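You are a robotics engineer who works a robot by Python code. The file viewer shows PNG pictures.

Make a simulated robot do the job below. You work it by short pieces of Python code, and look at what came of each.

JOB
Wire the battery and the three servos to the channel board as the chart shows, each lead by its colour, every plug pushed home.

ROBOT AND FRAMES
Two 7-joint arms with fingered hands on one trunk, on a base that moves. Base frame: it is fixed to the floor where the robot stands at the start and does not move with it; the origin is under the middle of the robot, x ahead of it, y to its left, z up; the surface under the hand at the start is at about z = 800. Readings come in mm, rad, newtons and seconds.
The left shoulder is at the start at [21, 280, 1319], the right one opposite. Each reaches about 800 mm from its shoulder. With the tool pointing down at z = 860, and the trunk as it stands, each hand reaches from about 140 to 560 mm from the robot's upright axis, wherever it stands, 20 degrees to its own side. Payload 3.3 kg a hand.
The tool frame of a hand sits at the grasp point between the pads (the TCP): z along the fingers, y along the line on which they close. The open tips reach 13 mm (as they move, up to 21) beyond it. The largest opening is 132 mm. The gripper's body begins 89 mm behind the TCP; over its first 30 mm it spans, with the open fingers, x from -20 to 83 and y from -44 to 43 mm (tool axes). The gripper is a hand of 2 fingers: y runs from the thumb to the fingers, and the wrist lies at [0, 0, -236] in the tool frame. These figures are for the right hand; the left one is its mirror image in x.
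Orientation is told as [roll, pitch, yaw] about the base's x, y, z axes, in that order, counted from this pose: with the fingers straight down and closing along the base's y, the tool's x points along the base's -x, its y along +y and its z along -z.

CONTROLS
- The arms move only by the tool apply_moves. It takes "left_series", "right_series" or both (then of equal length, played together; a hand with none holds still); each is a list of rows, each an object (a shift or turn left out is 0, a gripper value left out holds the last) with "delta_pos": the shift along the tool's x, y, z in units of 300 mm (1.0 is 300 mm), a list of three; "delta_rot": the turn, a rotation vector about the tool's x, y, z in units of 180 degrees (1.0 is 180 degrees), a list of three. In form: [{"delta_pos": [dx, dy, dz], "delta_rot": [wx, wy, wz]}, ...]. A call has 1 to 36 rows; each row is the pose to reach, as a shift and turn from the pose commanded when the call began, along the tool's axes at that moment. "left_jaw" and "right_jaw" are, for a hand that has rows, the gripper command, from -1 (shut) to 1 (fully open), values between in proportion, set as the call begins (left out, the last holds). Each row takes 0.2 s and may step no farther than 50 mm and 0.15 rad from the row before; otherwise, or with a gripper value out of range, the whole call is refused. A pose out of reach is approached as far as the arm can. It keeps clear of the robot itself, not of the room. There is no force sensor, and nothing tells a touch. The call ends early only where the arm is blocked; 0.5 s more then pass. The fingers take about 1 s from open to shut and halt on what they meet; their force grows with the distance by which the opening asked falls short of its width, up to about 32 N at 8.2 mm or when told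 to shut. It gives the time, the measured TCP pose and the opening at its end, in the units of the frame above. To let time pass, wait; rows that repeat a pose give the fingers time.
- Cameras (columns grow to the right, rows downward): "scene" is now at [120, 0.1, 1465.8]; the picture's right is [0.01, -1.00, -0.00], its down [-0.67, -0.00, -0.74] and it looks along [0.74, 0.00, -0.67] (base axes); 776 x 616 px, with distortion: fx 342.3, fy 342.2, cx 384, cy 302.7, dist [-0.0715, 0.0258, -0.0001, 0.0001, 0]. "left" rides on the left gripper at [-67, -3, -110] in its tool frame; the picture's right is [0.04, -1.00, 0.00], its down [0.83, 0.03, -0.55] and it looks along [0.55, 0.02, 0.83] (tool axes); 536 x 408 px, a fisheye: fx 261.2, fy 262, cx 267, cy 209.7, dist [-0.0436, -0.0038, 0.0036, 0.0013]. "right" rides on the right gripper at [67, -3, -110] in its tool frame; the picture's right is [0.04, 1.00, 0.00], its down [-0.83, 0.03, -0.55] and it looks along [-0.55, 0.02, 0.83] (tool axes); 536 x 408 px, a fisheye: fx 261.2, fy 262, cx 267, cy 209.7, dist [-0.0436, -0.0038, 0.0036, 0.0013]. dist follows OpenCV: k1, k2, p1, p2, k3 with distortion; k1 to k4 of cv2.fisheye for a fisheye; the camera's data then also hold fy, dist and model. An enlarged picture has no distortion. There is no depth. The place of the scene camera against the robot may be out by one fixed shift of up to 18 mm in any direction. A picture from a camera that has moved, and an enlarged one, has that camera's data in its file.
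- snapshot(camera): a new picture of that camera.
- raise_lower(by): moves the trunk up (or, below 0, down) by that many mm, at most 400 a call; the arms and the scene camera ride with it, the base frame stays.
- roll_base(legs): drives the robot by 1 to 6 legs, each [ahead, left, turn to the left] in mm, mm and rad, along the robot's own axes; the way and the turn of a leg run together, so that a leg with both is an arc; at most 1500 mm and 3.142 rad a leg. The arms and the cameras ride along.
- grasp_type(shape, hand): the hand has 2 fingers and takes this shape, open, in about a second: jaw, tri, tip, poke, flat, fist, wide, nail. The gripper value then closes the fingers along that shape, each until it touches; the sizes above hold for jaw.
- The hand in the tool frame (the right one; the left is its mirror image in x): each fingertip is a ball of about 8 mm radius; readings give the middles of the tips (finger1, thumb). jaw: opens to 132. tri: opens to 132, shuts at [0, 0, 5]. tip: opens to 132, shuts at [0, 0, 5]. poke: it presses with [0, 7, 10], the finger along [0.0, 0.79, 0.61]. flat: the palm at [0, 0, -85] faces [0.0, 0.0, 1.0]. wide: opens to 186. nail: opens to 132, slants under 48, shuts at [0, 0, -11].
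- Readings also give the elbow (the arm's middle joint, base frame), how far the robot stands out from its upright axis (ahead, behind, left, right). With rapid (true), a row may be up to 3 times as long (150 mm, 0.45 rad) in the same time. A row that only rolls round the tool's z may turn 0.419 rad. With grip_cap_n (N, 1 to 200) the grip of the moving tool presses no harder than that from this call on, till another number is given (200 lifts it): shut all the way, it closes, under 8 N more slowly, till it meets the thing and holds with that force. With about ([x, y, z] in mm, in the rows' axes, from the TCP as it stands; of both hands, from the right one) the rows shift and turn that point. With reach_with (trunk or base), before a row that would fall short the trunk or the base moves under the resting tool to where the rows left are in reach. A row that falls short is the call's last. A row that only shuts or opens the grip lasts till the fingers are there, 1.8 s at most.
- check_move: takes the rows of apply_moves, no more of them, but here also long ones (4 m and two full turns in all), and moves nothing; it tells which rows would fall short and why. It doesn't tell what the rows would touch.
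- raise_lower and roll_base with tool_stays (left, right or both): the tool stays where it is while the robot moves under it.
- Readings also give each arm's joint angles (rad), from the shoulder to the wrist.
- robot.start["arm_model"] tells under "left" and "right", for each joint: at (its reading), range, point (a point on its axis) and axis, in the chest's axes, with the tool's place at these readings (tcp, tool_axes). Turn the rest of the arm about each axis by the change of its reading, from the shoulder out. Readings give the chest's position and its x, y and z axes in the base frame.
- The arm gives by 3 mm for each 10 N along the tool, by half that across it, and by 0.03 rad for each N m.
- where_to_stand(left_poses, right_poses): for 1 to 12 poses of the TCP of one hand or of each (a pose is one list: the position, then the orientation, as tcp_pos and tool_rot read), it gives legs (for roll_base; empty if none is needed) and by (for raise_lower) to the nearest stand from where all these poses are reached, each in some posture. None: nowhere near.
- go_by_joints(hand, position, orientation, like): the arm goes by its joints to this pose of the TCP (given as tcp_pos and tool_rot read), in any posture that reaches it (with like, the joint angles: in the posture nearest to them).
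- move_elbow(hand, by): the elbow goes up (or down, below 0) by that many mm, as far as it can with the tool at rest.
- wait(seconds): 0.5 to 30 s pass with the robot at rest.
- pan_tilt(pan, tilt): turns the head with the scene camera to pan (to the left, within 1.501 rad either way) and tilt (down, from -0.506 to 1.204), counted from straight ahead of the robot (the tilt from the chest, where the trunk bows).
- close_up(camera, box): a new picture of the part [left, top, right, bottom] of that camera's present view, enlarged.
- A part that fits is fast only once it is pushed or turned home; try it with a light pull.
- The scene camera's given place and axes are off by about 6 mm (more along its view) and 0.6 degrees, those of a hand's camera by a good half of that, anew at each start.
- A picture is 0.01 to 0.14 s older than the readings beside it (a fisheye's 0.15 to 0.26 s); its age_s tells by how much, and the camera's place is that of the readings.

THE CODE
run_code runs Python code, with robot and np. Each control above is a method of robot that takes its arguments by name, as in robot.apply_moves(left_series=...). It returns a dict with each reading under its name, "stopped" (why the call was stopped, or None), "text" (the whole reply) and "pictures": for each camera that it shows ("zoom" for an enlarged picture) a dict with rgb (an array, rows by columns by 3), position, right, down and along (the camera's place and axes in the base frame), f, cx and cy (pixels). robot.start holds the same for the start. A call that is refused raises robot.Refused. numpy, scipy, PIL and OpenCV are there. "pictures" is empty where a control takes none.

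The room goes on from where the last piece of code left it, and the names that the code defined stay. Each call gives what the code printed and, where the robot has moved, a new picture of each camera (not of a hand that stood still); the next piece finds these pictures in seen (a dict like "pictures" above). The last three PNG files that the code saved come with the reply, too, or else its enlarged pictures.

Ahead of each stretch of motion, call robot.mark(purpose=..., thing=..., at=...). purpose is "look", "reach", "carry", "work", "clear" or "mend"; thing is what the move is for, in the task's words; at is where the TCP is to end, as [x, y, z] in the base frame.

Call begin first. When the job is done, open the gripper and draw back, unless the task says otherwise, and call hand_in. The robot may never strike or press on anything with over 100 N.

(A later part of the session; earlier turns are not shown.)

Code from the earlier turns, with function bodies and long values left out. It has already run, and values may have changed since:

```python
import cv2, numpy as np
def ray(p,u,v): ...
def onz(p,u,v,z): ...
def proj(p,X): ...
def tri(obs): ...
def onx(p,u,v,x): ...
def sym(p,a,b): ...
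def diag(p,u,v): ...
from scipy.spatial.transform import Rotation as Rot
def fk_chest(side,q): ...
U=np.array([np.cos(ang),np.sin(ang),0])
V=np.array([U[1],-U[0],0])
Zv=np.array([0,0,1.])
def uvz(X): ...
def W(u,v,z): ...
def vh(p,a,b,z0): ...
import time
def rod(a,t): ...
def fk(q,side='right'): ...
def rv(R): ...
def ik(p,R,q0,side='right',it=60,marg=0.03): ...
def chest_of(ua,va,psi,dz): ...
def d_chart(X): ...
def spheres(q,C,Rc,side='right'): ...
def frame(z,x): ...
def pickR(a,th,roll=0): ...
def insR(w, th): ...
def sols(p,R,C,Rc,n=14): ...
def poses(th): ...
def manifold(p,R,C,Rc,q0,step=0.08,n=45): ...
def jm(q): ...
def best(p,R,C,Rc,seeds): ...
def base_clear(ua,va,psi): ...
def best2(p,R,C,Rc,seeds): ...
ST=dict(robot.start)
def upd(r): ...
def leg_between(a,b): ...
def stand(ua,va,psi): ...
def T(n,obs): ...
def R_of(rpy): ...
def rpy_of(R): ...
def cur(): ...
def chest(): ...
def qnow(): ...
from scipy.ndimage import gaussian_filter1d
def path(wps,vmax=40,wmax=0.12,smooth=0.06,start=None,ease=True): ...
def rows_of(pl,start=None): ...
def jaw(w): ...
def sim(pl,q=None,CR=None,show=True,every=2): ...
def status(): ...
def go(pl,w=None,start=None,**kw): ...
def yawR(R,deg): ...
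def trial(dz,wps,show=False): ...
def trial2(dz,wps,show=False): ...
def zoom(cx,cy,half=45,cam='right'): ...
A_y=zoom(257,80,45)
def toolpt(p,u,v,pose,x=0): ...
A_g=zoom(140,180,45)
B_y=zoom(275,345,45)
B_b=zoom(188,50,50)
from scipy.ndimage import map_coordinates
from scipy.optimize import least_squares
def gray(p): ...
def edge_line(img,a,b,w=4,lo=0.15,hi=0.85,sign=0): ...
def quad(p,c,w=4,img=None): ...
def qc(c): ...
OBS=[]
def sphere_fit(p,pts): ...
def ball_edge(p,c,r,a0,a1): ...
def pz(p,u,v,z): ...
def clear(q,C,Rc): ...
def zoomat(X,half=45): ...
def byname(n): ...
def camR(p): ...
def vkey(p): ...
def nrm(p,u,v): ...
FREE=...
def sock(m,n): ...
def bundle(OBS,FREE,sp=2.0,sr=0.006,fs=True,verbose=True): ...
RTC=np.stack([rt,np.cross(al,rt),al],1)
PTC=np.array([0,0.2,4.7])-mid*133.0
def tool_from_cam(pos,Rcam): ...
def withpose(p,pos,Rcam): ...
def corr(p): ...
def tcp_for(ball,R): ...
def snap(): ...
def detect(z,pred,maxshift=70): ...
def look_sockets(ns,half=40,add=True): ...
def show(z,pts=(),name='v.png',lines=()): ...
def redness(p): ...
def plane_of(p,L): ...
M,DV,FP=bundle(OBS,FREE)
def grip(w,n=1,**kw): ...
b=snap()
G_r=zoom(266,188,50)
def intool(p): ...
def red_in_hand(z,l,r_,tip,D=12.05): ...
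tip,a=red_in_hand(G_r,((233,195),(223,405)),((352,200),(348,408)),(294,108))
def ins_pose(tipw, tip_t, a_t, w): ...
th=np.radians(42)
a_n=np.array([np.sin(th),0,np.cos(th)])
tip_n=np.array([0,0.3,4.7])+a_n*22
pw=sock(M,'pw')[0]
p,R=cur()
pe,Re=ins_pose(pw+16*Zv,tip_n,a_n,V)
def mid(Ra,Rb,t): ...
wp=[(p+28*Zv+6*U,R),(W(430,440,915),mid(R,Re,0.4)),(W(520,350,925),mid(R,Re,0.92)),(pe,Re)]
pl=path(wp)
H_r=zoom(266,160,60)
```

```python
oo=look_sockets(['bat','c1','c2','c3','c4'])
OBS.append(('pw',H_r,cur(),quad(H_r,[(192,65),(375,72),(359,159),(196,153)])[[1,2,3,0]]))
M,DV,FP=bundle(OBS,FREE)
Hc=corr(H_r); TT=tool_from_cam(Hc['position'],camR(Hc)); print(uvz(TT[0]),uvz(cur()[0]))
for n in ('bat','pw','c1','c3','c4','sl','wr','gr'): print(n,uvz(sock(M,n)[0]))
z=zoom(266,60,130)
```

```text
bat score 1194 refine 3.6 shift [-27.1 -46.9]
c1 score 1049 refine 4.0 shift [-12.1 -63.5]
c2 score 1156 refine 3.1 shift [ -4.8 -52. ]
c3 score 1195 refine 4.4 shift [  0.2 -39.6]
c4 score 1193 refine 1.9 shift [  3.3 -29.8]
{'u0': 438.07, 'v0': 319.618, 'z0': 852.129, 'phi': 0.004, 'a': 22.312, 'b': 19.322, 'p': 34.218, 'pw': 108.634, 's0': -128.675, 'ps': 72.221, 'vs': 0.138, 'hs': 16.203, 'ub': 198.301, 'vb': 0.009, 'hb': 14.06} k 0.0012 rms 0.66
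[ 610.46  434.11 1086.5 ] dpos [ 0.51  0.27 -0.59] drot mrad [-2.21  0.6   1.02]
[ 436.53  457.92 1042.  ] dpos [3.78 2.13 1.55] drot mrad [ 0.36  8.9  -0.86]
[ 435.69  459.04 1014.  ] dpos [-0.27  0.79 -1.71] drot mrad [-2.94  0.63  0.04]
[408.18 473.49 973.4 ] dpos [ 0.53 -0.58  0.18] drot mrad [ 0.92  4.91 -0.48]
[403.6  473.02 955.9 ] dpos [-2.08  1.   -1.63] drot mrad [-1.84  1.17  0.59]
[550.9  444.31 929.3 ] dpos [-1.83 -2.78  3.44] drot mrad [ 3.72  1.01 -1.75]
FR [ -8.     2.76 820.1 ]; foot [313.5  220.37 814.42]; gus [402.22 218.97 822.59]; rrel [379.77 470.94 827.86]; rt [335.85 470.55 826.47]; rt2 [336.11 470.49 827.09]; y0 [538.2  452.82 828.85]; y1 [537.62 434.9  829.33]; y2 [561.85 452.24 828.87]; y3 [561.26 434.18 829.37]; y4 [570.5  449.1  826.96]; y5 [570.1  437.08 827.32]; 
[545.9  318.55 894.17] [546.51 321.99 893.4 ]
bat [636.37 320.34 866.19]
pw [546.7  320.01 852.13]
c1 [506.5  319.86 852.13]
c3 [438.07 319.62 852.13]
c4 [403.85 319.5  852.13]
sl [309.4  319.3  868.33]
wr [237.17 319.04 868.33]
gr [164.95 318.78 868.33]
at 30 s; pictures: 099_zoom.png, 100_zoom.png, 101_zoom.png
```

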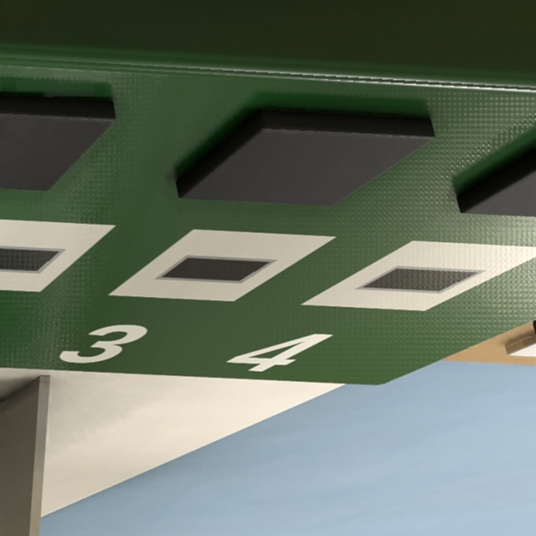

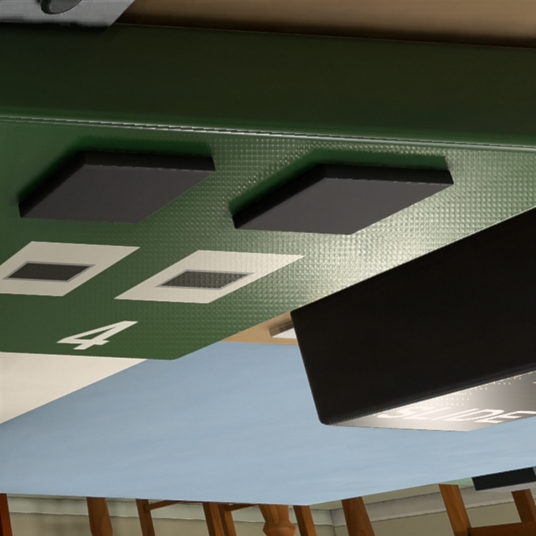

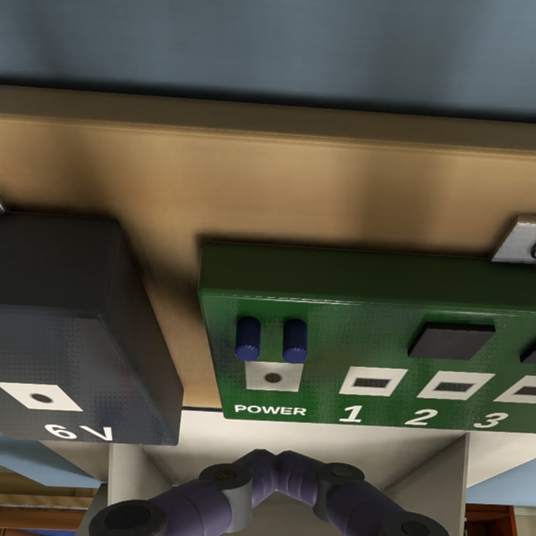

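```python
robot.mark(purpose='mend',thing='red lead plug that slipped out',at=[float(x) for x in W(420,455,905)])
p,R=cur(); Rl=pickR(-U,55)
pl=path([(W(520,350,920),mid(R,Rl,0.12)),(W(430,450,905),Rl)]); qs=sim(pl,every=4)
r=go(pl,w=24); time.sleep(0.5)
```

```text
0 True [543. 326. 897.] [ 0.76  1.51 -1.83  1.34 -0.5   0.87 -1.53] [168.  84.  92.] elb [ 444.  417. 1311.]
4 True [508. 363. 918.] [ 0.81  1.72 -1.78  1.58 -0.65  0.58 -1.22] [177.  91. 142.] elb [ 404.  424. 1355.]
8 True [484. 390. 914.] [ 0.84  1.74 -1.72  1.69 -0.83  0.3  -0.82] [178. 111. 165.] elb [ 399.  424. 1361.]
12 True [460. 417. 910.] [ 0.85  1.65 -1.67  1.66 -1.07  0.12 -0.41] [175. 123. 161.] elb [ 419.  423. 1345.]
16 True [436. 443. 906.] [ 0.85  1.47 -1.66  1.42 -1.31  0.07 -0.08] [167. 121. 151.] elb [ 458.  414. 1310.]
18 True [430. 450. 905.] [ 0.85  1.41 -1.67  1.33 -1.36  0.08 -0.02] [162. 116. 147.] elb [ 470.  409. 1299.]
t 34.3 tcp [428.64 449.33 906.1 ] w 22.2 q [ 0.79  1.44 -1.61  1.35 -1.36  0.07 -0.02] elbow [ 465.  405. 1300.] clear [163. 116. 148.] tips [[-0.2, 19.7, 6.1], [-0.3, -20.5, 5.1]]
at 34 s; pictures: scene, right
```

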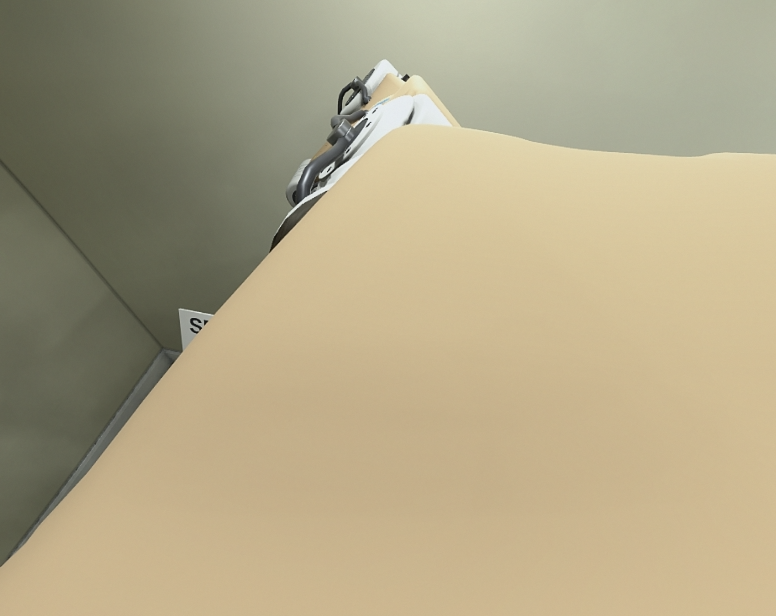

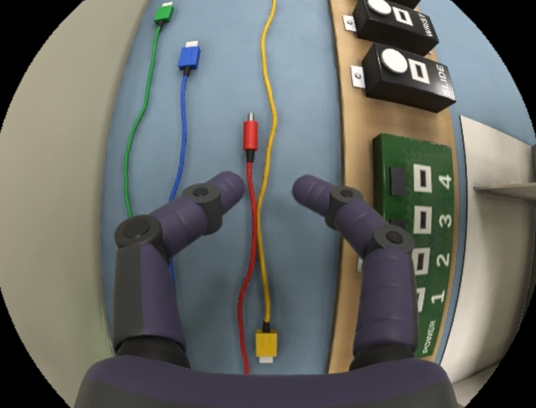

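```python
I_r=zoom(252,140,45)
oo=look_sockets(['c4','c3','sl'],add=True)
M,DV,FP=bundle(OBS,FREE,verbose=False); print(DV[vkey(I_r)])
robot.mark(purpose='mend',thing='red lead plug, grip anew with the nails',at=[float(x) for x in W(360,462,830)])
r=upd(robot.grasp_type(shape='nail',hand='right')); status()
r=grip(22); time.sleep(0.5)
N1=zoom(266,200,100); N2=zoom(225,200,45)
```

```text
c4 score 1200 refine 2.3 shift [13.7  2.1]
c3 score 1200 refine 2.2 shift [13.8  2.6]
sl score 1200 refine 2.8 shift [11.4 -0.1]
[ 0.32 -1.71  0.    0.   -0.    0.  ]
t 35.2 tcp [429.37 450.41 905.2 ] w 132.0 q [ 0.79  1.44 -1.61  1.35 -1.36  0.07 -0.02] elbow [ 465.  405. 1300.] clear [164. 116. 149.] tips [[0.4, 72.8, 6.0], [-0.2, -73.6, 5.5]]
t 38.0 tcp [429.37 450.41 905.2 ] w 20.5 q [ 0.79  1.44 -1.61  1.35 -1.36  0.07 -0.02] elbow [ 465.  405. 1300.] clear [164. 116. 149.] tips [[0.4, 18.1, -10.9], [0.4, -19.5, -11.3]]
at 38 s; pictures: scene, 108_zoom.png, 111_zoom.png, 112_zoom.png
```

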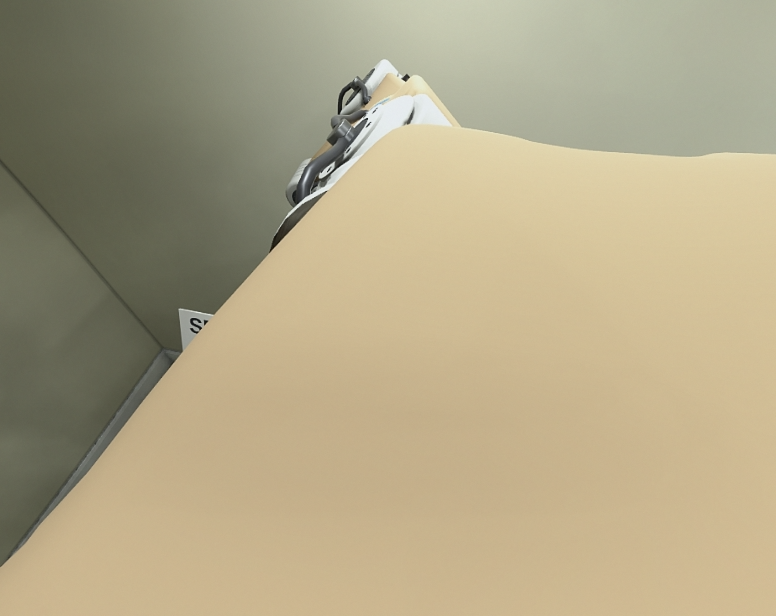

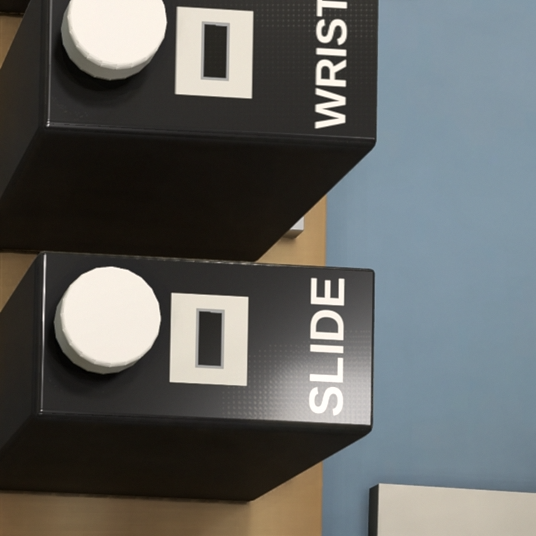

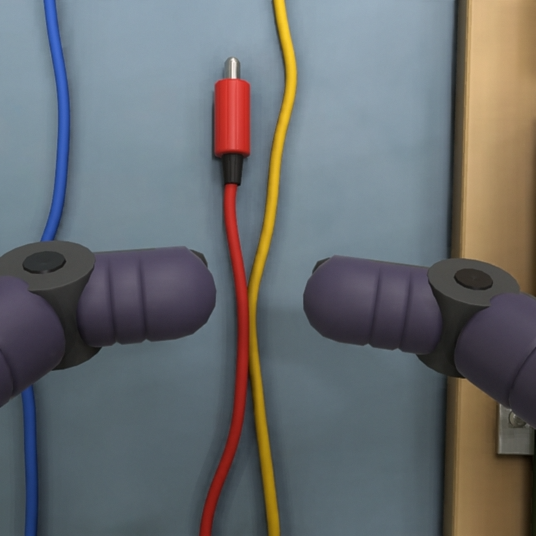

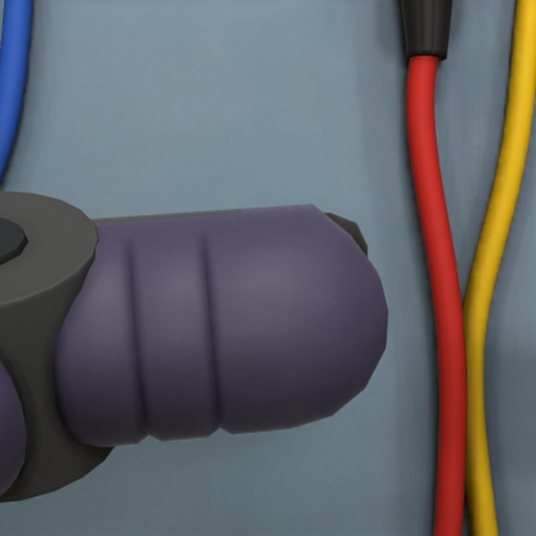

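```python
def locate(ns,half=40,sp=1.5,sr=0.004,extra=()):
    oo=look_sockets(ns,half,add=False)+list(extra)
    p=oo[0][1]; o0=np.array(p['position'],float); R0_=camR(p)
    D=[(sock(M,o[0])[1],np.array([nrm(o[1],*c) for c in o[3]]),o[1]['f']) for o in oo]
    def res(x):
        Rr=Rot.from_rotvec(x[3:]).as_matrix()@R0_; r=[x[:3]/sp,x[3:]/sr]
        for X,d,f in D:
            c=(X-o0-x[:3])@Rr; r.append(((c[:,:2]/c[:,2:]-d[:,:2]/d[:,2:])*f/0.4).ravel())
        return np.concatenate(r)
    s=least_squares(res,np.zeros(6),x_scale='jac',loss='soft_l1'); DV[vkey(p)]=s.x
    print('cam corr',np.array([s.x[:3]@U,s.x[:3]@V,s.x[2]]),'mrad',1000*s.x[3:],'rms px',(0.4*np.sqrt(np.mean(s.fun[6:]**2))).round(2))
    c=corr(p); TT=tool_from_cam(c['position'],camR(c)); print('true tcp',uvz(TT[0]),'read',uvz(cur()[0]))
    return TT
print({n:round(float(v),2) for n,v in M.items()})
ZT=M['z0']-31.8
TT=locate(['c4','c3','sl'])
J_r=zoom(250,138,42); Jc=corr(J_r)
N3=zoom(250,215,34)
print(pz(corr(N1),233,58,ZT+6),pz(corr(N1),232,153,ZT+6),pz(corr(N1),289,100,ZT+2),pz(corr(N1),280,140,ZT+2))
for pt in ((388,320),(367,250),(355,222),(327,213),(313,205)):
    o,d=ray(intool(N2),*pt); print(pt,[ (o+d*(x-o[0])/d[0]).round(1) for x in (0,4,6)])
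```

```text
{'u0': 438.2, 'v0': 319.39, 'z0': 852.19, 'phi': 0.0, 'a': 22.3, 'b': 19.31, 'p': 34.2, 'pw': 108.59, 's0': -128.65, 'ps': 72.21, 'vs': 0.08, 'hs': 16.17, 'ub': 198.21, 'vb': 0.01, 'hb': 14.06}
c4 score 1200 refine 2.4 shift [5.5 6.5]
c3 score 1161 refine 3.2 shift [5.5 7.6]
sl score 1200 refine 2.1 shift [4.8 2.3]
cam corr [-1.22  0.01 -0.89] mrad [-0.95 -0.85  1.13] rms px 0.51
true tcp [428.05 448.61 904.46] read [429.37 450.41 905.2 ]
[352.71 462.43 826.39] [385.23 461.67 826.39] [364.93 442.74 822.39] [379.02 445.41 822.39]
(388, 320) [array([  0. , -10.9, -13.1]), array([  4. , -10.4, -19.2]), array([  6. , -10.1, -22.2])]
(367, 250) [array([  0. , -13.5,  -2.3]), array([  4. , -12.8,  -9. ]), array([  6. , -12.5, -12.4])]
(355, 222) [array([  0. , -14.9,   2.4]), array([  4. , -14.2,  -4.5]), array([  6. , -13.8,  -8. ])]
(327, 213) [array([  0. , -17.6,   3.9]), array([  4. , -16.7,  -3.2]), array([  6. , -16.2,  -6.7])]
(313, 205) [array([  0. , -19. ,   5.3]), array([  4. , -18. ,  -1.9]), array([  6. , -17.5,  -5.5])]
at 38 s; pictures: 117_zoom.png, 118_zoom.png, 119_zoom.png
```

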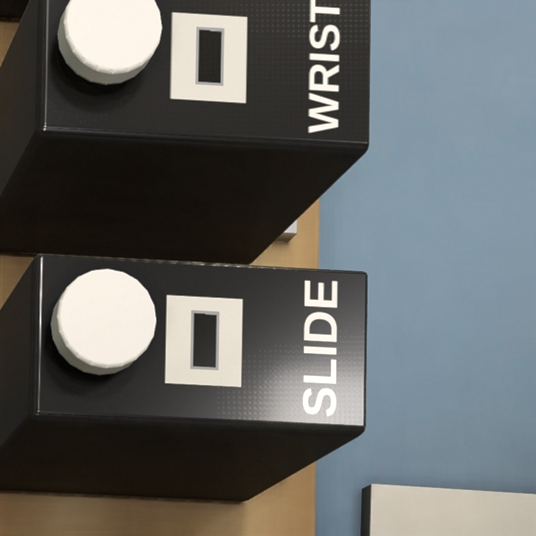

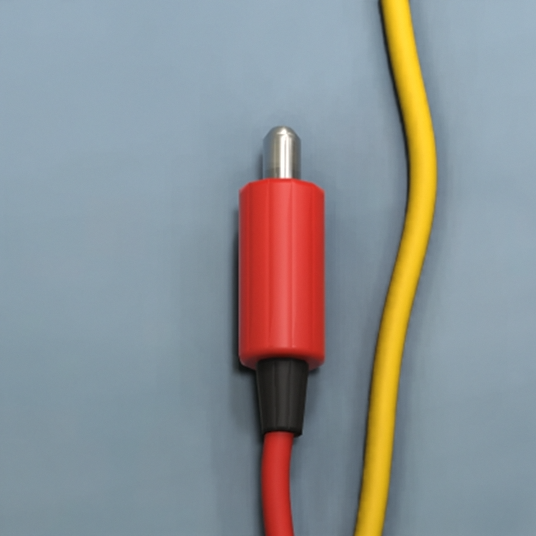

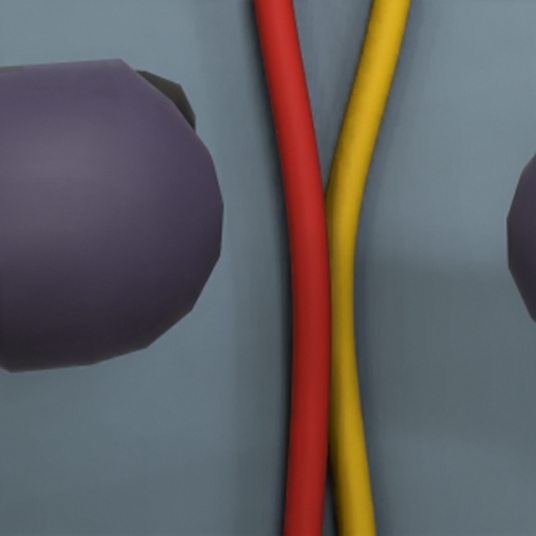

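```python
BZ=-11.0
def tcp_for(ball,R): return ball-R[:,2]*BZ
Rg=pickR(-U,42)
robot.mark(purpose='reach',thing='yellow lead, right plug',at=[float(x) for x in tcp_for(W(100,453,829),Rg)])
pl=path([(tcp_for(W(118,453,862),Rg),Rg)],vmax=45,start=TT); qs=sim(pl,every=3)
print(robot.check_move(right_series=rows_of(pl,TT))['text'])
r=go(pl,w=30,start=TT); time.sleep(0.5)
```

```text
0 True [416. 449. 903.] [ 0.76  1.44 -1.62  1.36 -1.34  0.07 -0.01] [163. 117. 146.] elb [ 463.  411. 1300.]
3 True [309. 450. 886.] [ 0.54  1.51 -1.77  1.48 -1.04  0.07  0.05] [167. 116. 124.] elb [ 437.  418. 1307.]
6 True [189. 452. 867.] [ 0.27  1.43 -1.96  1.43 -0.65  0.09  0.1 ] [156. 114.  99.] elb [ 425.  414. 1282.]
9 True [110. 453. 855.] [ 0.05  1.29 -2.05  1.28 -0.41  0.14  0.16] [140. 113.  82.] elb [ 409.  403. 1243.]
every row is in reach
right fingertips at the last pose, as now bent (base frame): [[1135.0, -191.0, 862.0], [1156.0, -223.0, 862.0]]
t 41.2 tcp [111.22 452.1  854.  ] w 28.1 q [ 0.08  1.28 -2.11  1.29 -0.38  0.15  0.18] elbow [ 413.  399. 1240.] clear [140. 113.  82.] tips [[-0.8, 22.7, -11.0], [0.1, -23.8, -10.2]]
at 41 s; pictures: scene, right
```

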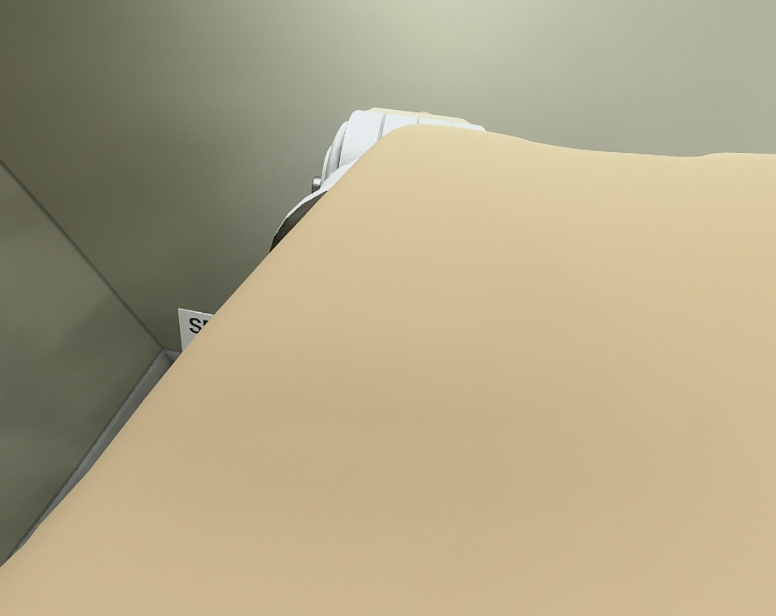

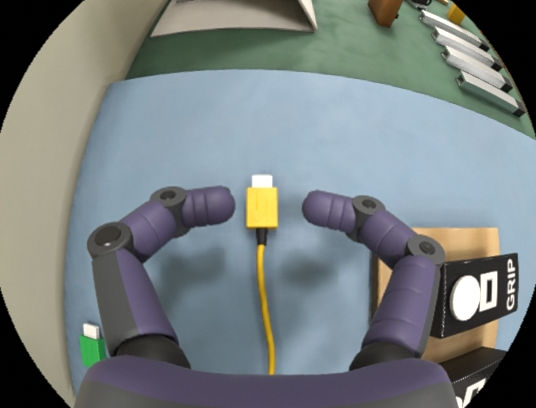

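```python
TT=locate(['gr'])
K_y=zoom(262,205,45); Kc=corr(K_y)
def chroma(p,col):
    a=p['rgb'].astype(float); s=a.sum(2)+15
    return 255*{'y':(0.5*(a[...,0]+a[...,1])-a[...,2]),'g':a[...,1]-0.5*(a[...,0]+a[...,2]),'b':a[...,2]-0.5*(a[...,0]+a[...,1]),'r':a[...,0]-0.5*(a[...,1]+a[...,2])}[col]/s
show(K_y)
```

```text
gr score 1154 refine 2.7 shift [ 8.7 10.5]
cam corr [-3.03  0.39 -1.15] mrad [-1.87 -0.49  2.57] rms px 0.09
true tcp [108.17 451.15 853.49] read [111.22 452.1  854.  ]
at 41 s; pictures: v.png
```

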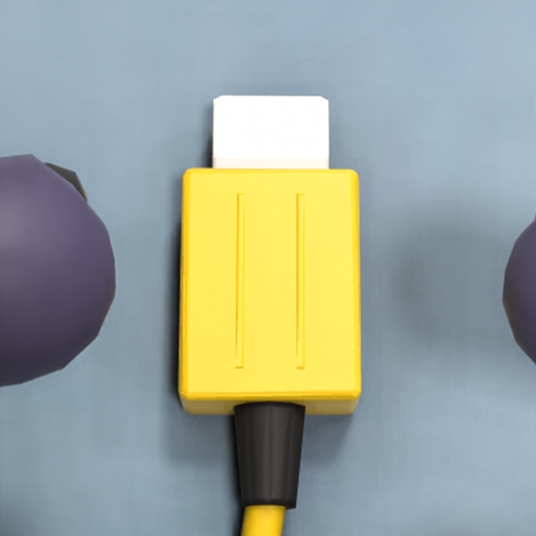

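```python
from scipy.spatial import ConvexHull
_d=np.array([[np.cos(a)*np.cos(b),np.sin(a)*np.cos(b),np.sin(b)] for a in np.linspace(0,2*np.pi,24,endpoint=False) for b in np.linspace(-np.pi/2,np.pi/2,13)])
SG=np.array([[i,j,k] for i in(-1,1) for j in(-1,1) for k in(-1,1)],float)
PD=dict(L=24.2,W=18.1,T=9.5,r=0.8,Lt=9.0,Wt=12.1,Tt=4.5,rt=0.5)
def boxes(pd):  # plug axes: x along tip, y width, z thickness; origin at the shoulder
    return dict(body=(np.array([-pd['L']/2,0,0]),np.array([pd['L'],pd['W'],pd['T']])/2,pd['r']),tip=(np.array([pd['Lt']/2-1,0,0]),np.array([pd['Lt']+2,pd['Wt'],pd['Tt']])/2,pd['rt']))
def box_px(z,p,R,bx):
    c,h,r=bx; X=p+(c+SG*(h-r))@R.T; return proj(z,X), r*z['f']/((X-z['position'])@np.array(z['along']))
def outline(z,p,R,bx,step=6):
    px,rp=box_px(z,p,R,bx); H=ConvexHull(px).vertices; c=px.mean(0); out=[]
    for i,j in zip(H,np.roll(H,-1)):
        a,b=px[i],px[j]; l=np.linalg.norm(b-a)
        if l<8: continue
        d=(b-a)/l; n=np.array([d[1],-d[0]]); n*=np.sign(n@(a-c))
        for t in np.linspace(0.08,0.92,max(2,int(l/step))): out.append((i,j,a+(b-a)*t+n*(rp[i]*(1-t)+rp[j]*t),n))
    return out
def inside(z,p,R,bx,pts,m=3):
    px,rp=box_px(z,p,R,bx); h=px[ConvexHull(px).vertices].astype(np.float32)
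    return np.array([cv2.pointPolygonTest(h,(float(x),float(y)),True)>-(rp.mean()+m) for x,y in pts])
def edges(z,img,ol,w,thr):
    s=np.arange(-w,w+.01,0.5); out=[]
    for i,j,c,n in ol:
        xy=c[None]+s[:,None]*n
        if xy.min()<0 or xy.max()>535: continue
        v=gaussian_filter1d(map_coordinates(img,[xy[:,1],xy[:,0]],order=1),2,mode='nearest'); g=-np.gradient(v)*2; k=g.argmax()
        if g[k]<thr or k<2 or k>len(s)-3: continue
        m=(g>0.5*g[k])&(np.abs(s-s[k])<3); out.append((i,j,c+n*(s[m]@g[m]/g[m].sum())))
    return out
def eres(z,p,R,bx,E):
    if not E: return np.zeros(0)
    px,rp=box_px(z,p,R,bx); c=px.mean(0); I=np.array([e[0] for e in E]); J=np.array([e[1] for e in E]); X=np.array([e[2] for e in E])
    d=px[J]-px[I]; l=np.linalg.norm(d,axis=1); d/=l[:,None]; n=np.c_[d[:,1],-d[:,0]]; n*=np.sign(((px[I]-c)*n).sum(1))[:,None]; t=((X-px[I])*d).sum(1)/l
    return ((X-px[I])*n).sum(1)-(rp[I]*(1-t)+rp[J]*t)
def hidden(z,p,R,pts,pd,tips=None):
    # strain relief and fingertips hide parts of the outline
    S=[(p+R@np.array([-pd['L']-t,0,0]),3.9) for t in (1,3,5,7,9,11)]+list(tips or [])
    h=np.zeros(len(pts),bool)
    for X,r in S:
        c=proj(z,X)[0]; h|=np.linalg.norm(np.array(pts)-c,axis=1)<r*z['f']/((X-z['position'])@np.array(z['along']))+2
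    return h
def get_edges(z,col,p,R,pd,w,tips=None,use_tip=True):
    B=boxes(pd); ol=outline(z,p,R,B['body']); h=hidden(z,p,R,[o[2] for o in ol],pd,tips); ol=[o for o,x in zip(ol,h) if not x]
    Eb=edges(z,cv2.GaussianBlur(chroma(z,col),(0,0),0.8),ol,w,4); Et=[]
    if use_tip:
        ol=outline(z,p,R,B['tip'],4); h=inside(z,p,R,B['body'],[o[2] for o in ol],4); ol=[o for o,x in zip(ol,h) if not x]
        Et=edges(z,z['rgb'].astype(float)[...,0],ol,w,5)
    return Eb,Et
def flat_pose(u,v,yaw,zc):
    a=np.cos(yaw)*U+np.sin(yaw)*V; return W(u,v,zc),np.stack([a,np.cross(Zv,a),Zv],1)
def draw(z,p,R,pd=None,name='v.png',E=(),pts=()):
    pd=pd or PD; L=[]
    for bx in boxes(pd).values():
        c,h,r=bx; px=proj(z,p+(c+SG*h)@R.T)
        L+=[(px[i],px[j]) for i in range(8) for j in range(i) if np.abs(SG[i]-SG[j]).sum()==2]
    show(z,[e[2] for e in E][::3]+list(pts),name,L)
sets=[('y',[corr(A_y),corr(B_y)],[561.6,443.2,-0.03]),('y',[Kc],[*pz(Kc,271,169,ZT+9)[:2],np.pi]),('g',[corr(A_g)],[*pz(corr(A_g),303,347,ZT+9)[:2],0.04]),('g',[corr(B_b)],[*pz(corr(B_b),249,188,ZT+9)[:2],np.pi]),('b',[corr(B_b)],[*pz(corr(B_b),367,397,ZT+9)[:2],np.pi])]
keys=['L','W','T','Lt','Wt','Tt']
x=np.r_[[PD[k] for k in keys],ZT,np.ravel([s[2] for s in sets]),np.zeros(len(sets))]
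for w in (10,5,3):
    def un(x):
        pd=dict(PD); pd.update(zip(keys,x[:6])); return pd,[flat_pose(*x[7+3*i:10+3*i],x[6]+x[22+i]+pd['T']/2) for i in range(len(sets))]
    pd,ps=un(x); EE=[[get_edges(z,s[0],*ps[i],pd,w) for z in s[1]] for i,s in enumerate(sets)]
    def res(x):
        pd,ps=un(x); B=boxes(pd); r=[x[22:]/0.2,[(x[6]-820.4)/0.5,(x[5]-4.5)/0.3]]
        for i,s in enumerate(sets):
            for z,(Eb,Et) in zip(s[1],EE[i]): r+= [eres(z,*ps[i],B['body'],Eb),eres(z,*ps[i],B['tip'],Et)]
        return np.concatenate(r)
    s_=least_squares(res,x,loss='cauchy',x_scale='jac'); x=s_.x; print(x[:7],x[22:],np.median(np.abs(s_.fun)))
pd,ps=un(x); print(x[7:22].reshape(-1,3))
draw(Kc,*ps[1],pd,'v.png',sum(EE[1][0],[])); draw(corr(B_b),*ps[3],pd,'v2.png'); draw(corr(B_y),*ps[0],pd,'v3.png')
```

```text
[ 24.04  18.2   10.     8.97  12.15   4.63 819.32] [ 1.17  0.11 -0.1  -0.03 -0.04] 0.25395417998039993
[ 24.05  18.19   9.99   8.97  12.15   4.62 819.35] [ 1.14  0.1  -0.08 -0.04 -0.04] 0.23961695575593267
[ 24.07  18.2    9.98   8.97  12.16   4.64 819.25] [ 1.21  0.09 -0.07 -0.04 -0.04] 0.2337597460930858
[[561.59 443.18  -0.03]
 [ 95.97 453.98   3.12]
 [669.42 570.81  -0.  ]
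 [201.62 572.05   3.13]
 [276.69 526.78   3.13]]
at 41 s; pictures: v.png, v2.png, v3.png
```

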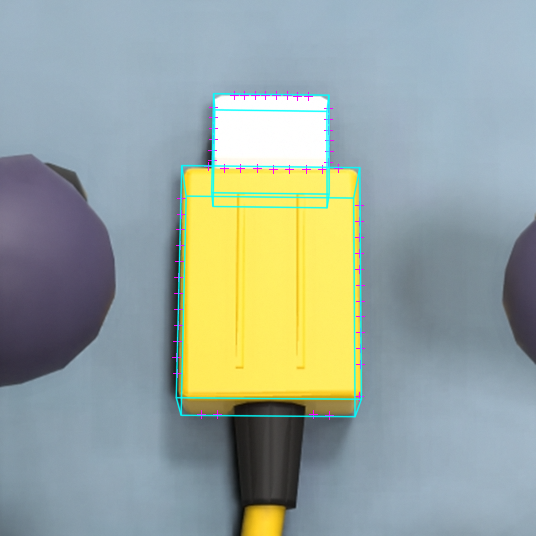

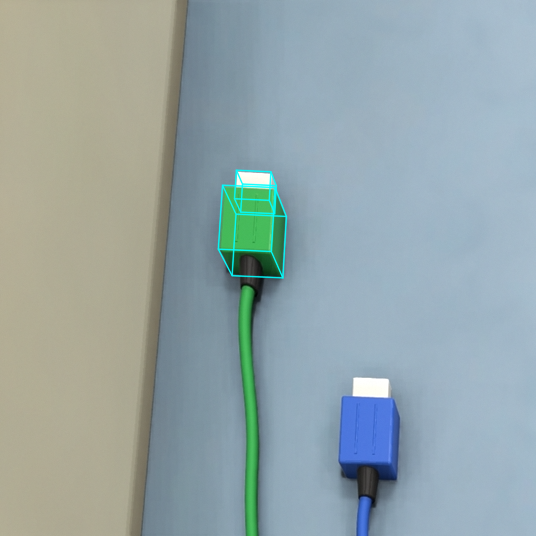

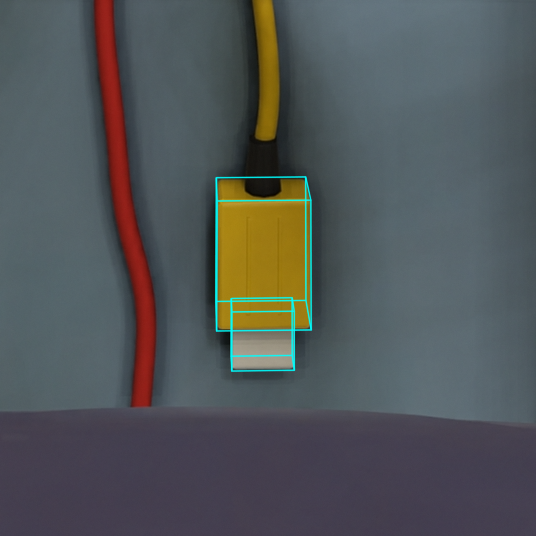

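```python
PD.update(L=24.1,W=18.2,T=10.0,Lt=9.0,Wt=12.15,Tt=4.6)
def fit_flat(z,col,u,v,yaw,zb=None,tips=None,name='v.png'):
    x=np.array([u,v,yaw,ZT if zb is None else zb]); z0=x[3]; B=boxes(PD)
    for w in (14,7,3):
        Eb,Et=get_edges(z,col,*flat_pose(*x[:3],x[3]+5),PD,w,tips)
        f=lambda x:np.r_[eres(z,*flat_pose(*x[:3],x[3]+5),B['body'],Eb),eres(z,*flat_pose(*x[:3],x[3]+5),B['tip'],Et),(x[3]-z0)/0.5]
        s=least_squares(f,x,loss='cauchy',f_scale=max(1,w/4),x_scale='jac'); x=s.x
    print('flat plug',x[:2],'yaw',np.degrees(x[2]).round(1),'bottom',x[3].round(2),'n',len(Eb),len(Et),'med',np.median(np.abs(s.fun)).round(2))
    draw(z,*flat_pose(*x[:3],x[3]+5),name=name); return x
ZT=819.8
xy=fit_flat(Kc,'y',96,454,3.12)
pp_,Rp_=flat_pose(*xy[:3],xy[3]+5); a=Rp_[:,0]
Rg=pickR(a,42); ball=pp_-15*a+2.6*Zv; print(uvz(ball))
pl=path([(tcp_for(ball,Rg),Rg)],vmax=14,start=TT)
r=go(pl,start=TT); time.sleep(0.5)
TT=locate(['gr']); print('ball',uvz(TT[0]+BZ*TT[1][:,2]))
L_y=zoom(266,205,55); xy=fit_flat(corr(L_y),'y',*xy[:3],zb=xy[3])
```

```text
flat plug [ 95.95 453.98] yaw 178.8 bottom 819.28 n 112 58 med 0.24
[110.95 453.67 826.88]
t 42.5 tcp [105.62 454.67 822.6 ] w 28.1 q [ 0.01  1.15 -2.1   1.1  -0.35  0.21  0.2 ] elbow [ 404.  382. 1210.] clear [118. 113.  49.] tips [[-0.8, 22.7, -11.0], [-0.5, -23.9, -12.0]]
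gr score 963 refine 3.3 shift [1.8 1.7]
cam corr [-0.39  0.27  0.06] mrad [-0.32 -0.71  0.07] rms px 0.95
true tcp [104.72 453.86 822.93] read [105.62 454.67 822.6 ]
ball [112.88 453.78 830.3 ]
flat plug [ 96.65 454.55] yaw 178.6 bottom 818.39 n 111 58 med 0.38
at 42 s; pictures: scene, right, v.png
```

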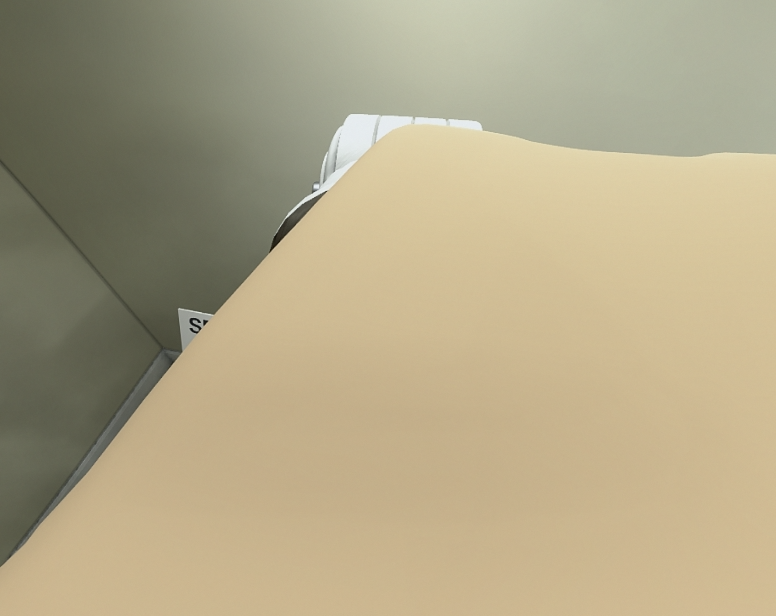

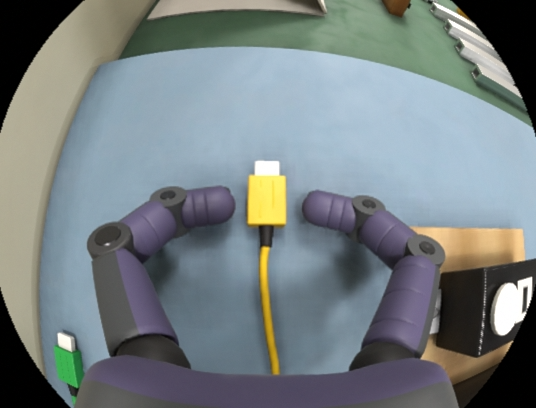

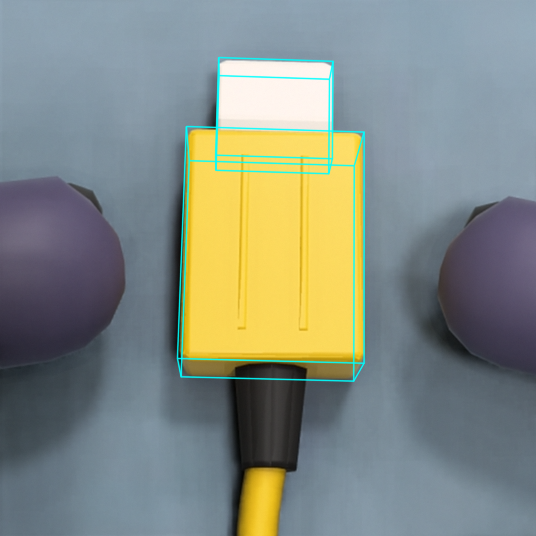

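```python
def fit6(z,col,p,R,tips=None,ws=(12,6,3),sr=0.15,name='v.png',use_tip=True):
    B=boxes(PD); x=np.zeros(6)
    def po(x): return p+x[:3],Rot.from_rotvec(x[3:]).as_matrix()@R
    for w in ws:
        Eb,Et=get_edges(z,col,*po(x),PD,w,tips,use_tip)
        f=lambda x:np.r_[eres(z,*po(x),B['body'],Eb),eres(z,*po(x),B['tip'],Et),x[:3]/10,x[3:]/sr]
        s=least_squares(f,x,loss='cauchy',f_scale=max(0.7,w/4),x_scale='jac'); x=s.x
    print('fit6 n',len(Eb),len(Et),'med',np.median(np.abs(s.fun)).round(2))
    draw(z,*po(x),name=name,E=Eb+Et); return po(x)
def flat_in_tool(z,col,xy,TT,tips=None):
    p,R=flat_pose(*xy[:3],xy[3]+5); return fit6(intool(z),col,TT[1].T@(p-TT[0]),TT[1].T@R,tips,sr=0.004)
pt,Rt=flat_in_tool(L_y,'y',xy,TT); print('ball in plug axes',Rt.T@(np.array([0,-0.5,BZ])-pt))
pl=[(TT[0]-2.5*Zv,TT[1])]
r=go(pl,start=TT); time.sleep(0.5)
L_y2=zoom(266,205,55)
pt2,Rt2=fit6(intool(L_y2),'y',pt,Rt,sr=0.004); print('ball in plug axes',Rt2.T@(np.array([0,-0.5,BZ])-pt2))
```

```text
fit6 n 112 56 med 0.23
ball in plug axes [-16.34   0.06   6.67]
t 42.9 tcp [105.29 454.81 822.2 ] w 28.9 q [ 0.01  1.14 -2.09  1.09 -0.34  0.22  0.2 ] elbow [ 405.  383. 1206.] clear [116. 114.  48.] tips [[-0.8, 22.7, -11.0], [-0.5, -23.9, -12.0]]
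fit6 n 116 59 med 0.26
ball in plug axes [-15.     0.68   2.68]
at 43 s; pictures: scene, v.png
```

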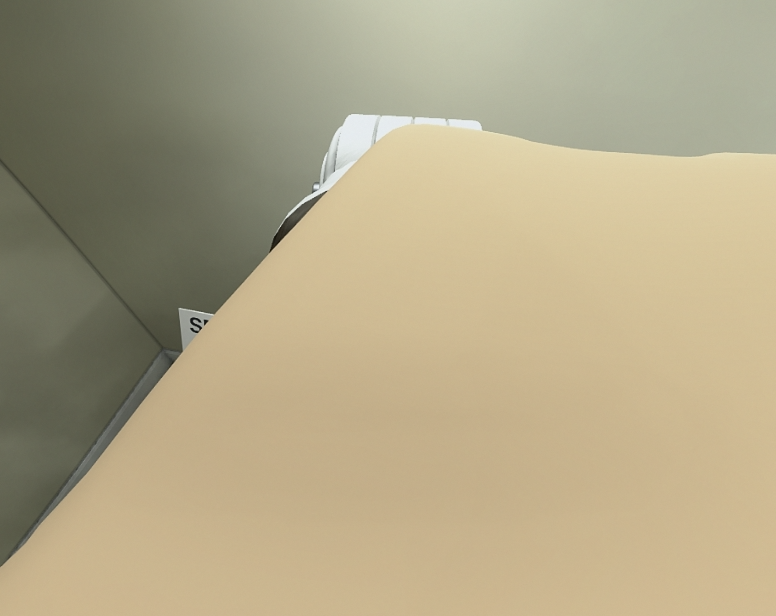

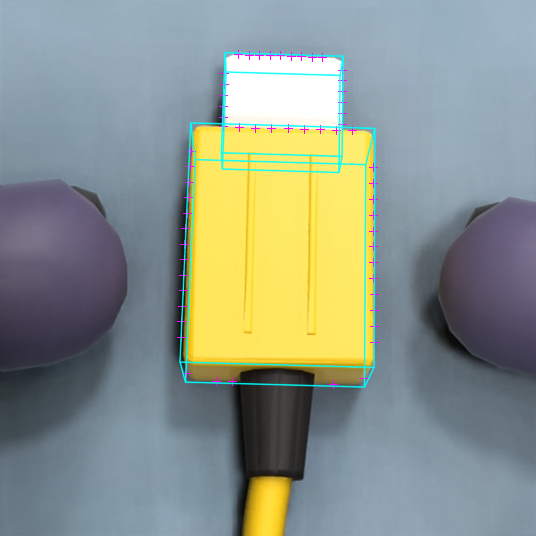

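```python
def settle(): upd(robot.wait(seconds=0.5))
settle(); status()
L_y3=zoom(266,205,55)
pt3,Rt3=fit6(intool(L_y3),'y',pt2,Rt2,sr=0.004); print('ball in plug axes',Rt3.T@(np.array([0,-0.5,BZ])-pt3))
TT=locate(['gr']); print('ball',uvz(TT[0]+BZ*TT[1][:,2]))
draw(intool(L_y3),pt3,Rt3)
```

```text
t 43.4 tcp [105.18 454.98 822.1 ] w 29.0 q [ 0.01  1.14 -2.09  1.08 -0.35  0.22  0.2 ] elbow [ 404.  382. 1203.] clear [115. 114.  48.] tips [[-0.8, 22.7, -11.0], [-0.5, -23.9, -12.0]]
fit6 n 117 59 med 0.26
ball in plug axes [-14.75   0.71   2.49]
gr outside [527.01 298.97]
Traceback (most recent call last):
  File "code55", line 6, in <module>
    TT=locate(['gr']); print('ball',uvz(TT[0]+BZ*TT[1][:,2]))
  File "code49", line 4, in locate
    p=oo[0][1]; o0=np.array(p['position'],float); R0_=camR(p)
      ~~^^^
IndexError: list index out of range
at 43 s; pictures: scene, v.png
```

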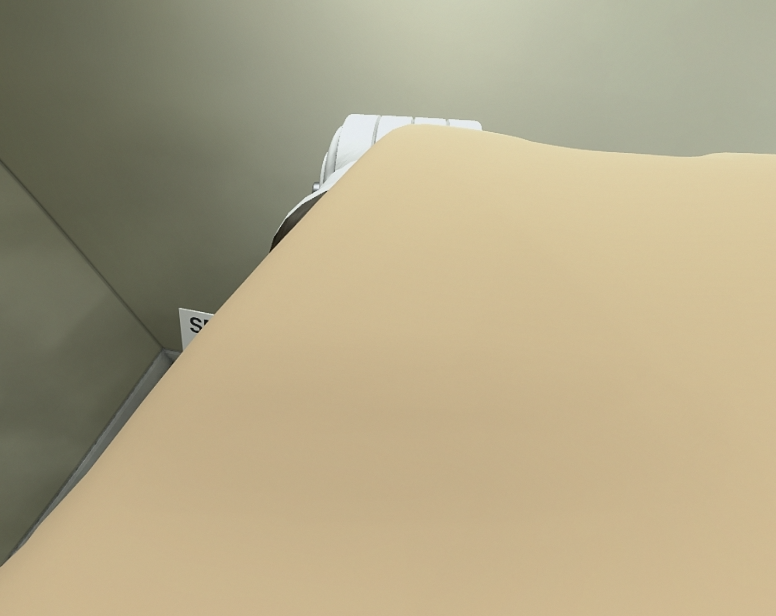

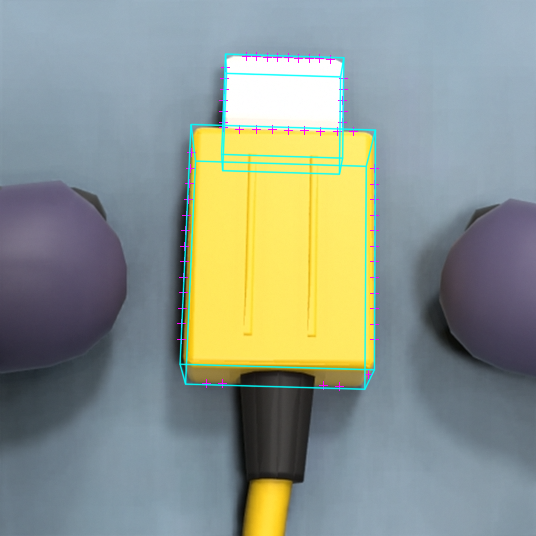

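```python
r=grip(0,grip_cap_n=10)
robot.mark(purpose='carry',thing='yellow lead plug to SLIDE',at=[float(x) for x in W(309,315,880)])
p,R=cur()
r=go([(p+k*Zv,R) for k in (5,13,21,26)]); settle(); status()
def tipsS(): return [(np.array(t,float),8.6) for t in ST['right_fingertips']]
def report(pt,Rt):
    b=np.mean(ST['right_fingertips'],0); b[0]=0
    print('ball in plug axes',Rt.T@(b-pt),'tilt',np.degrees(np.arctan2(Rt[0,0],Rt[2,0])).round(1),'width axis in tool',Rt[:,1])
Y1=zoom(266,205,55)
pt4,Rt4=fit6(intool(Y1),'y',pt3,Rt3,tipsS()); report(pt4,Rt4)
```

```text
t 44.1 tcp [105.42 456.8  821.2 ] w 21.3 q [ 0.01  1.14 -2.1   1.08 -0.35  0.22  0.2 ] elbow [ 404.  382. 1203.] clear [116. 113.  49.] tips [[0.5, 17.1, -11.0], [-0.2, -17.6, -11.4]]
t 45.4 tcp [107.47 454.2  843.5 ] w 14.2 q [ 0.04  1.24 -2.09  1.23 -0.36  0.15  0.18] elbow [ 408.  393. 1232.] clear [133. 114.  72.] tips [[-0.1, 13.9, -10.5], [0.0, -16.7, -12.0]]
t 45.9 tcp [107.33 454.23 843.6 ] w 14.2 q [ 0.04  1.24 -2.09  1.23 -0.36  0.15  0.18] elbow [ 408.  393. 1232.] clear [133. 114.  72.] tips [[-0.1, 13.9, -10.5], [0.0, -16.7, -12.0]]
fit6 n 68 61 med 0.16
ball in plug axes [-14.83   0.73   3.29] tilt 43.5 width axis in tool [-0.01 -1.    0.01]
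at 46 s; pictures: scene, right, v.png
```

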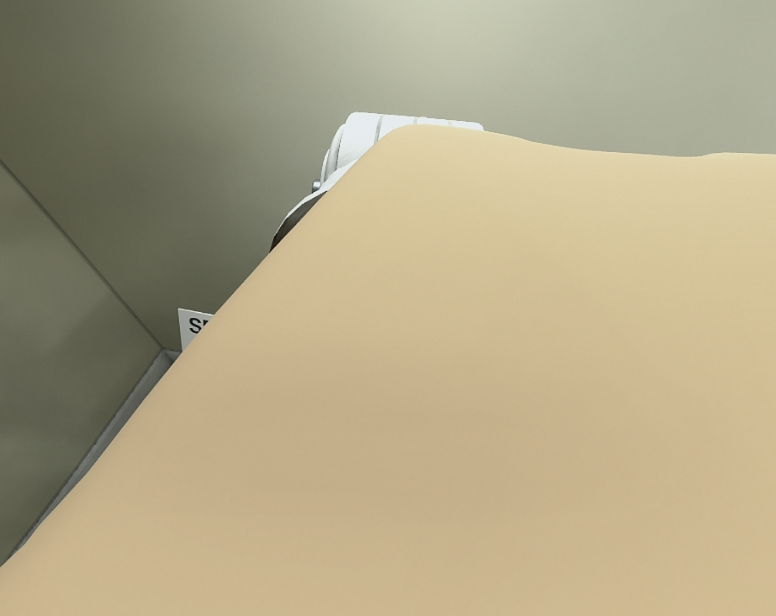

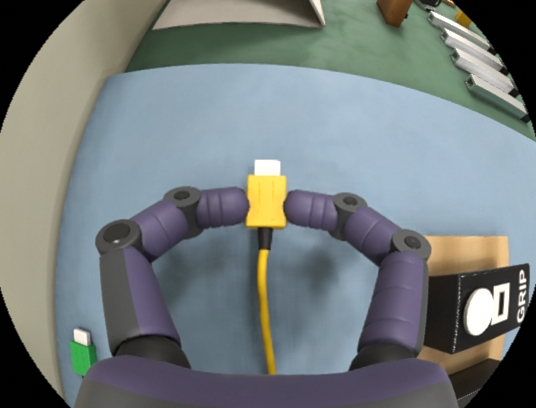

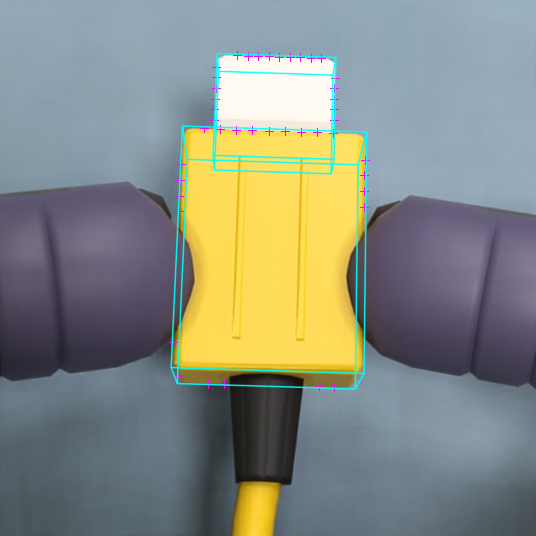

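```python
def plug_goal(n,h,pt,Rt,side=V):
    # tool pose that stands the flat plug upright with its tip h above socket n; the camera looks from 'side'
    c,_,e1,e2=sock(M,n); t=e2*np.sign(e2@side)*np.sign(Rt[0,2]*Rt[2,0]-Rt[2,2]*Rt[0,0])
    Rp=np.stack([-Zv,np.cross(t,-Zv),t],1); R=Rp@Rt.T
    return c+(h+PD['Lt'])*Zv-R@pt,R
pe,Re=plug_goal('sl',7,pt4,Rt4); print(uvz(pe),Re[:,2]@V,Re[:,0]@V)
p,R=cur()
wp=[(W(150,440,895),mid(R,Re,0.2)),(W(280,350,925),mid(R,Re,0.88)),(pe+12*Zv,Re),(pe,Re)]
pl=path(wp); qs=sim(pl,every=3)
tipz=[uvz(p_+R_@(pt4+9*Rt4[:,0])).round() for p_,R_ in pl]; print(np.array(tipz).tolist())
print(len(pl),robot.check_move(right_series=rows_of(pl))['text'])
```

```text
[308.99 314.53 891.03] -0.6877330663970405 0.7258092190650587
0 True [111. 453. 848.] [ 0.07  1.27 -2.09  1.28 -0.37  0.13  0.14] [139. 115.  77.] elb [ 408.  401. 1240.]
3 True [143. 441. 885.] [ 0.11  1.54 -2.12  1.59 -0.19  0.01 -0.21] [169. 118. 124.] elb [ 406.  421. 1314.]
6 True [177. 422. 901.] [ 0.08  1.67 -2.16  1.72  0.07  0.06 -0.56] [176. 118. 149.] elb [ 401.  423. 1353.]
9 True [209. 399. 909.] [ 0.05  1.7  -2.22  1.72  0.33  0.22 -0.85] [178. 113. 160.] elb [ 399.  423. 1364.]
12 True [241. 377. 916.] [ 0.03  1.68 -2.27  1.65  0.54  0.43 -1.06] [177. 101. 158.] elb [ 398.  423. 1359.]
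15 True [274. 352. 921.] [ 0.04  1.61 -2.3   1.53  0.73  0.65 -1.19] [174.  85. 137.] elb [ 398.  423. 1340.]
18 True [306. 318. 896.] [ 0.04  1.46 -2.28  1.36  0.87  0.77 -1.23] [161.  85.  91.] elb [ 400.  417. 1294.]
19 True [309. 315. 891.] [ 0.03  1.43 -2.27  1.33  0.89  0.77 -1.23] [158.  85.  84.] elb [ 400.  416. 1286.]
[[95.0, 454.0, 852.0], [104.0, 452.0, 862.0], [116.0, 450.0, 875.0], [128.0, 446.0, 886.0], [139.0, 441.0, 893.0], [151.0, 435.0, 896.0], [162.0, 429.0, 898.0], [174.0, 422.0, 899.0], [186.0, 415.0, 900.0], [198.0, 408.0, 901.0], [210.0, 401.0, 902.0], [222.0, 393.0, 903.0], [234.0, 385.0, 905.0], [246.0, 377.0, 906.0], [258.0, 369.0, 907.0], [271.0, 359.0, 907.0], [284.0, 347.0, 902.0], [298.0, 333.0, 891.0], [306.0, 323.0, 880.0], [310.0, 319.0, 875.0]]
20 every row is in reach
right fingertips at the last pose, as now bent (base frame): [[1219.0, -2.0, 899.0], [1246.0, 14.0, 900.0]]
at 46 s; pictures: scene
```

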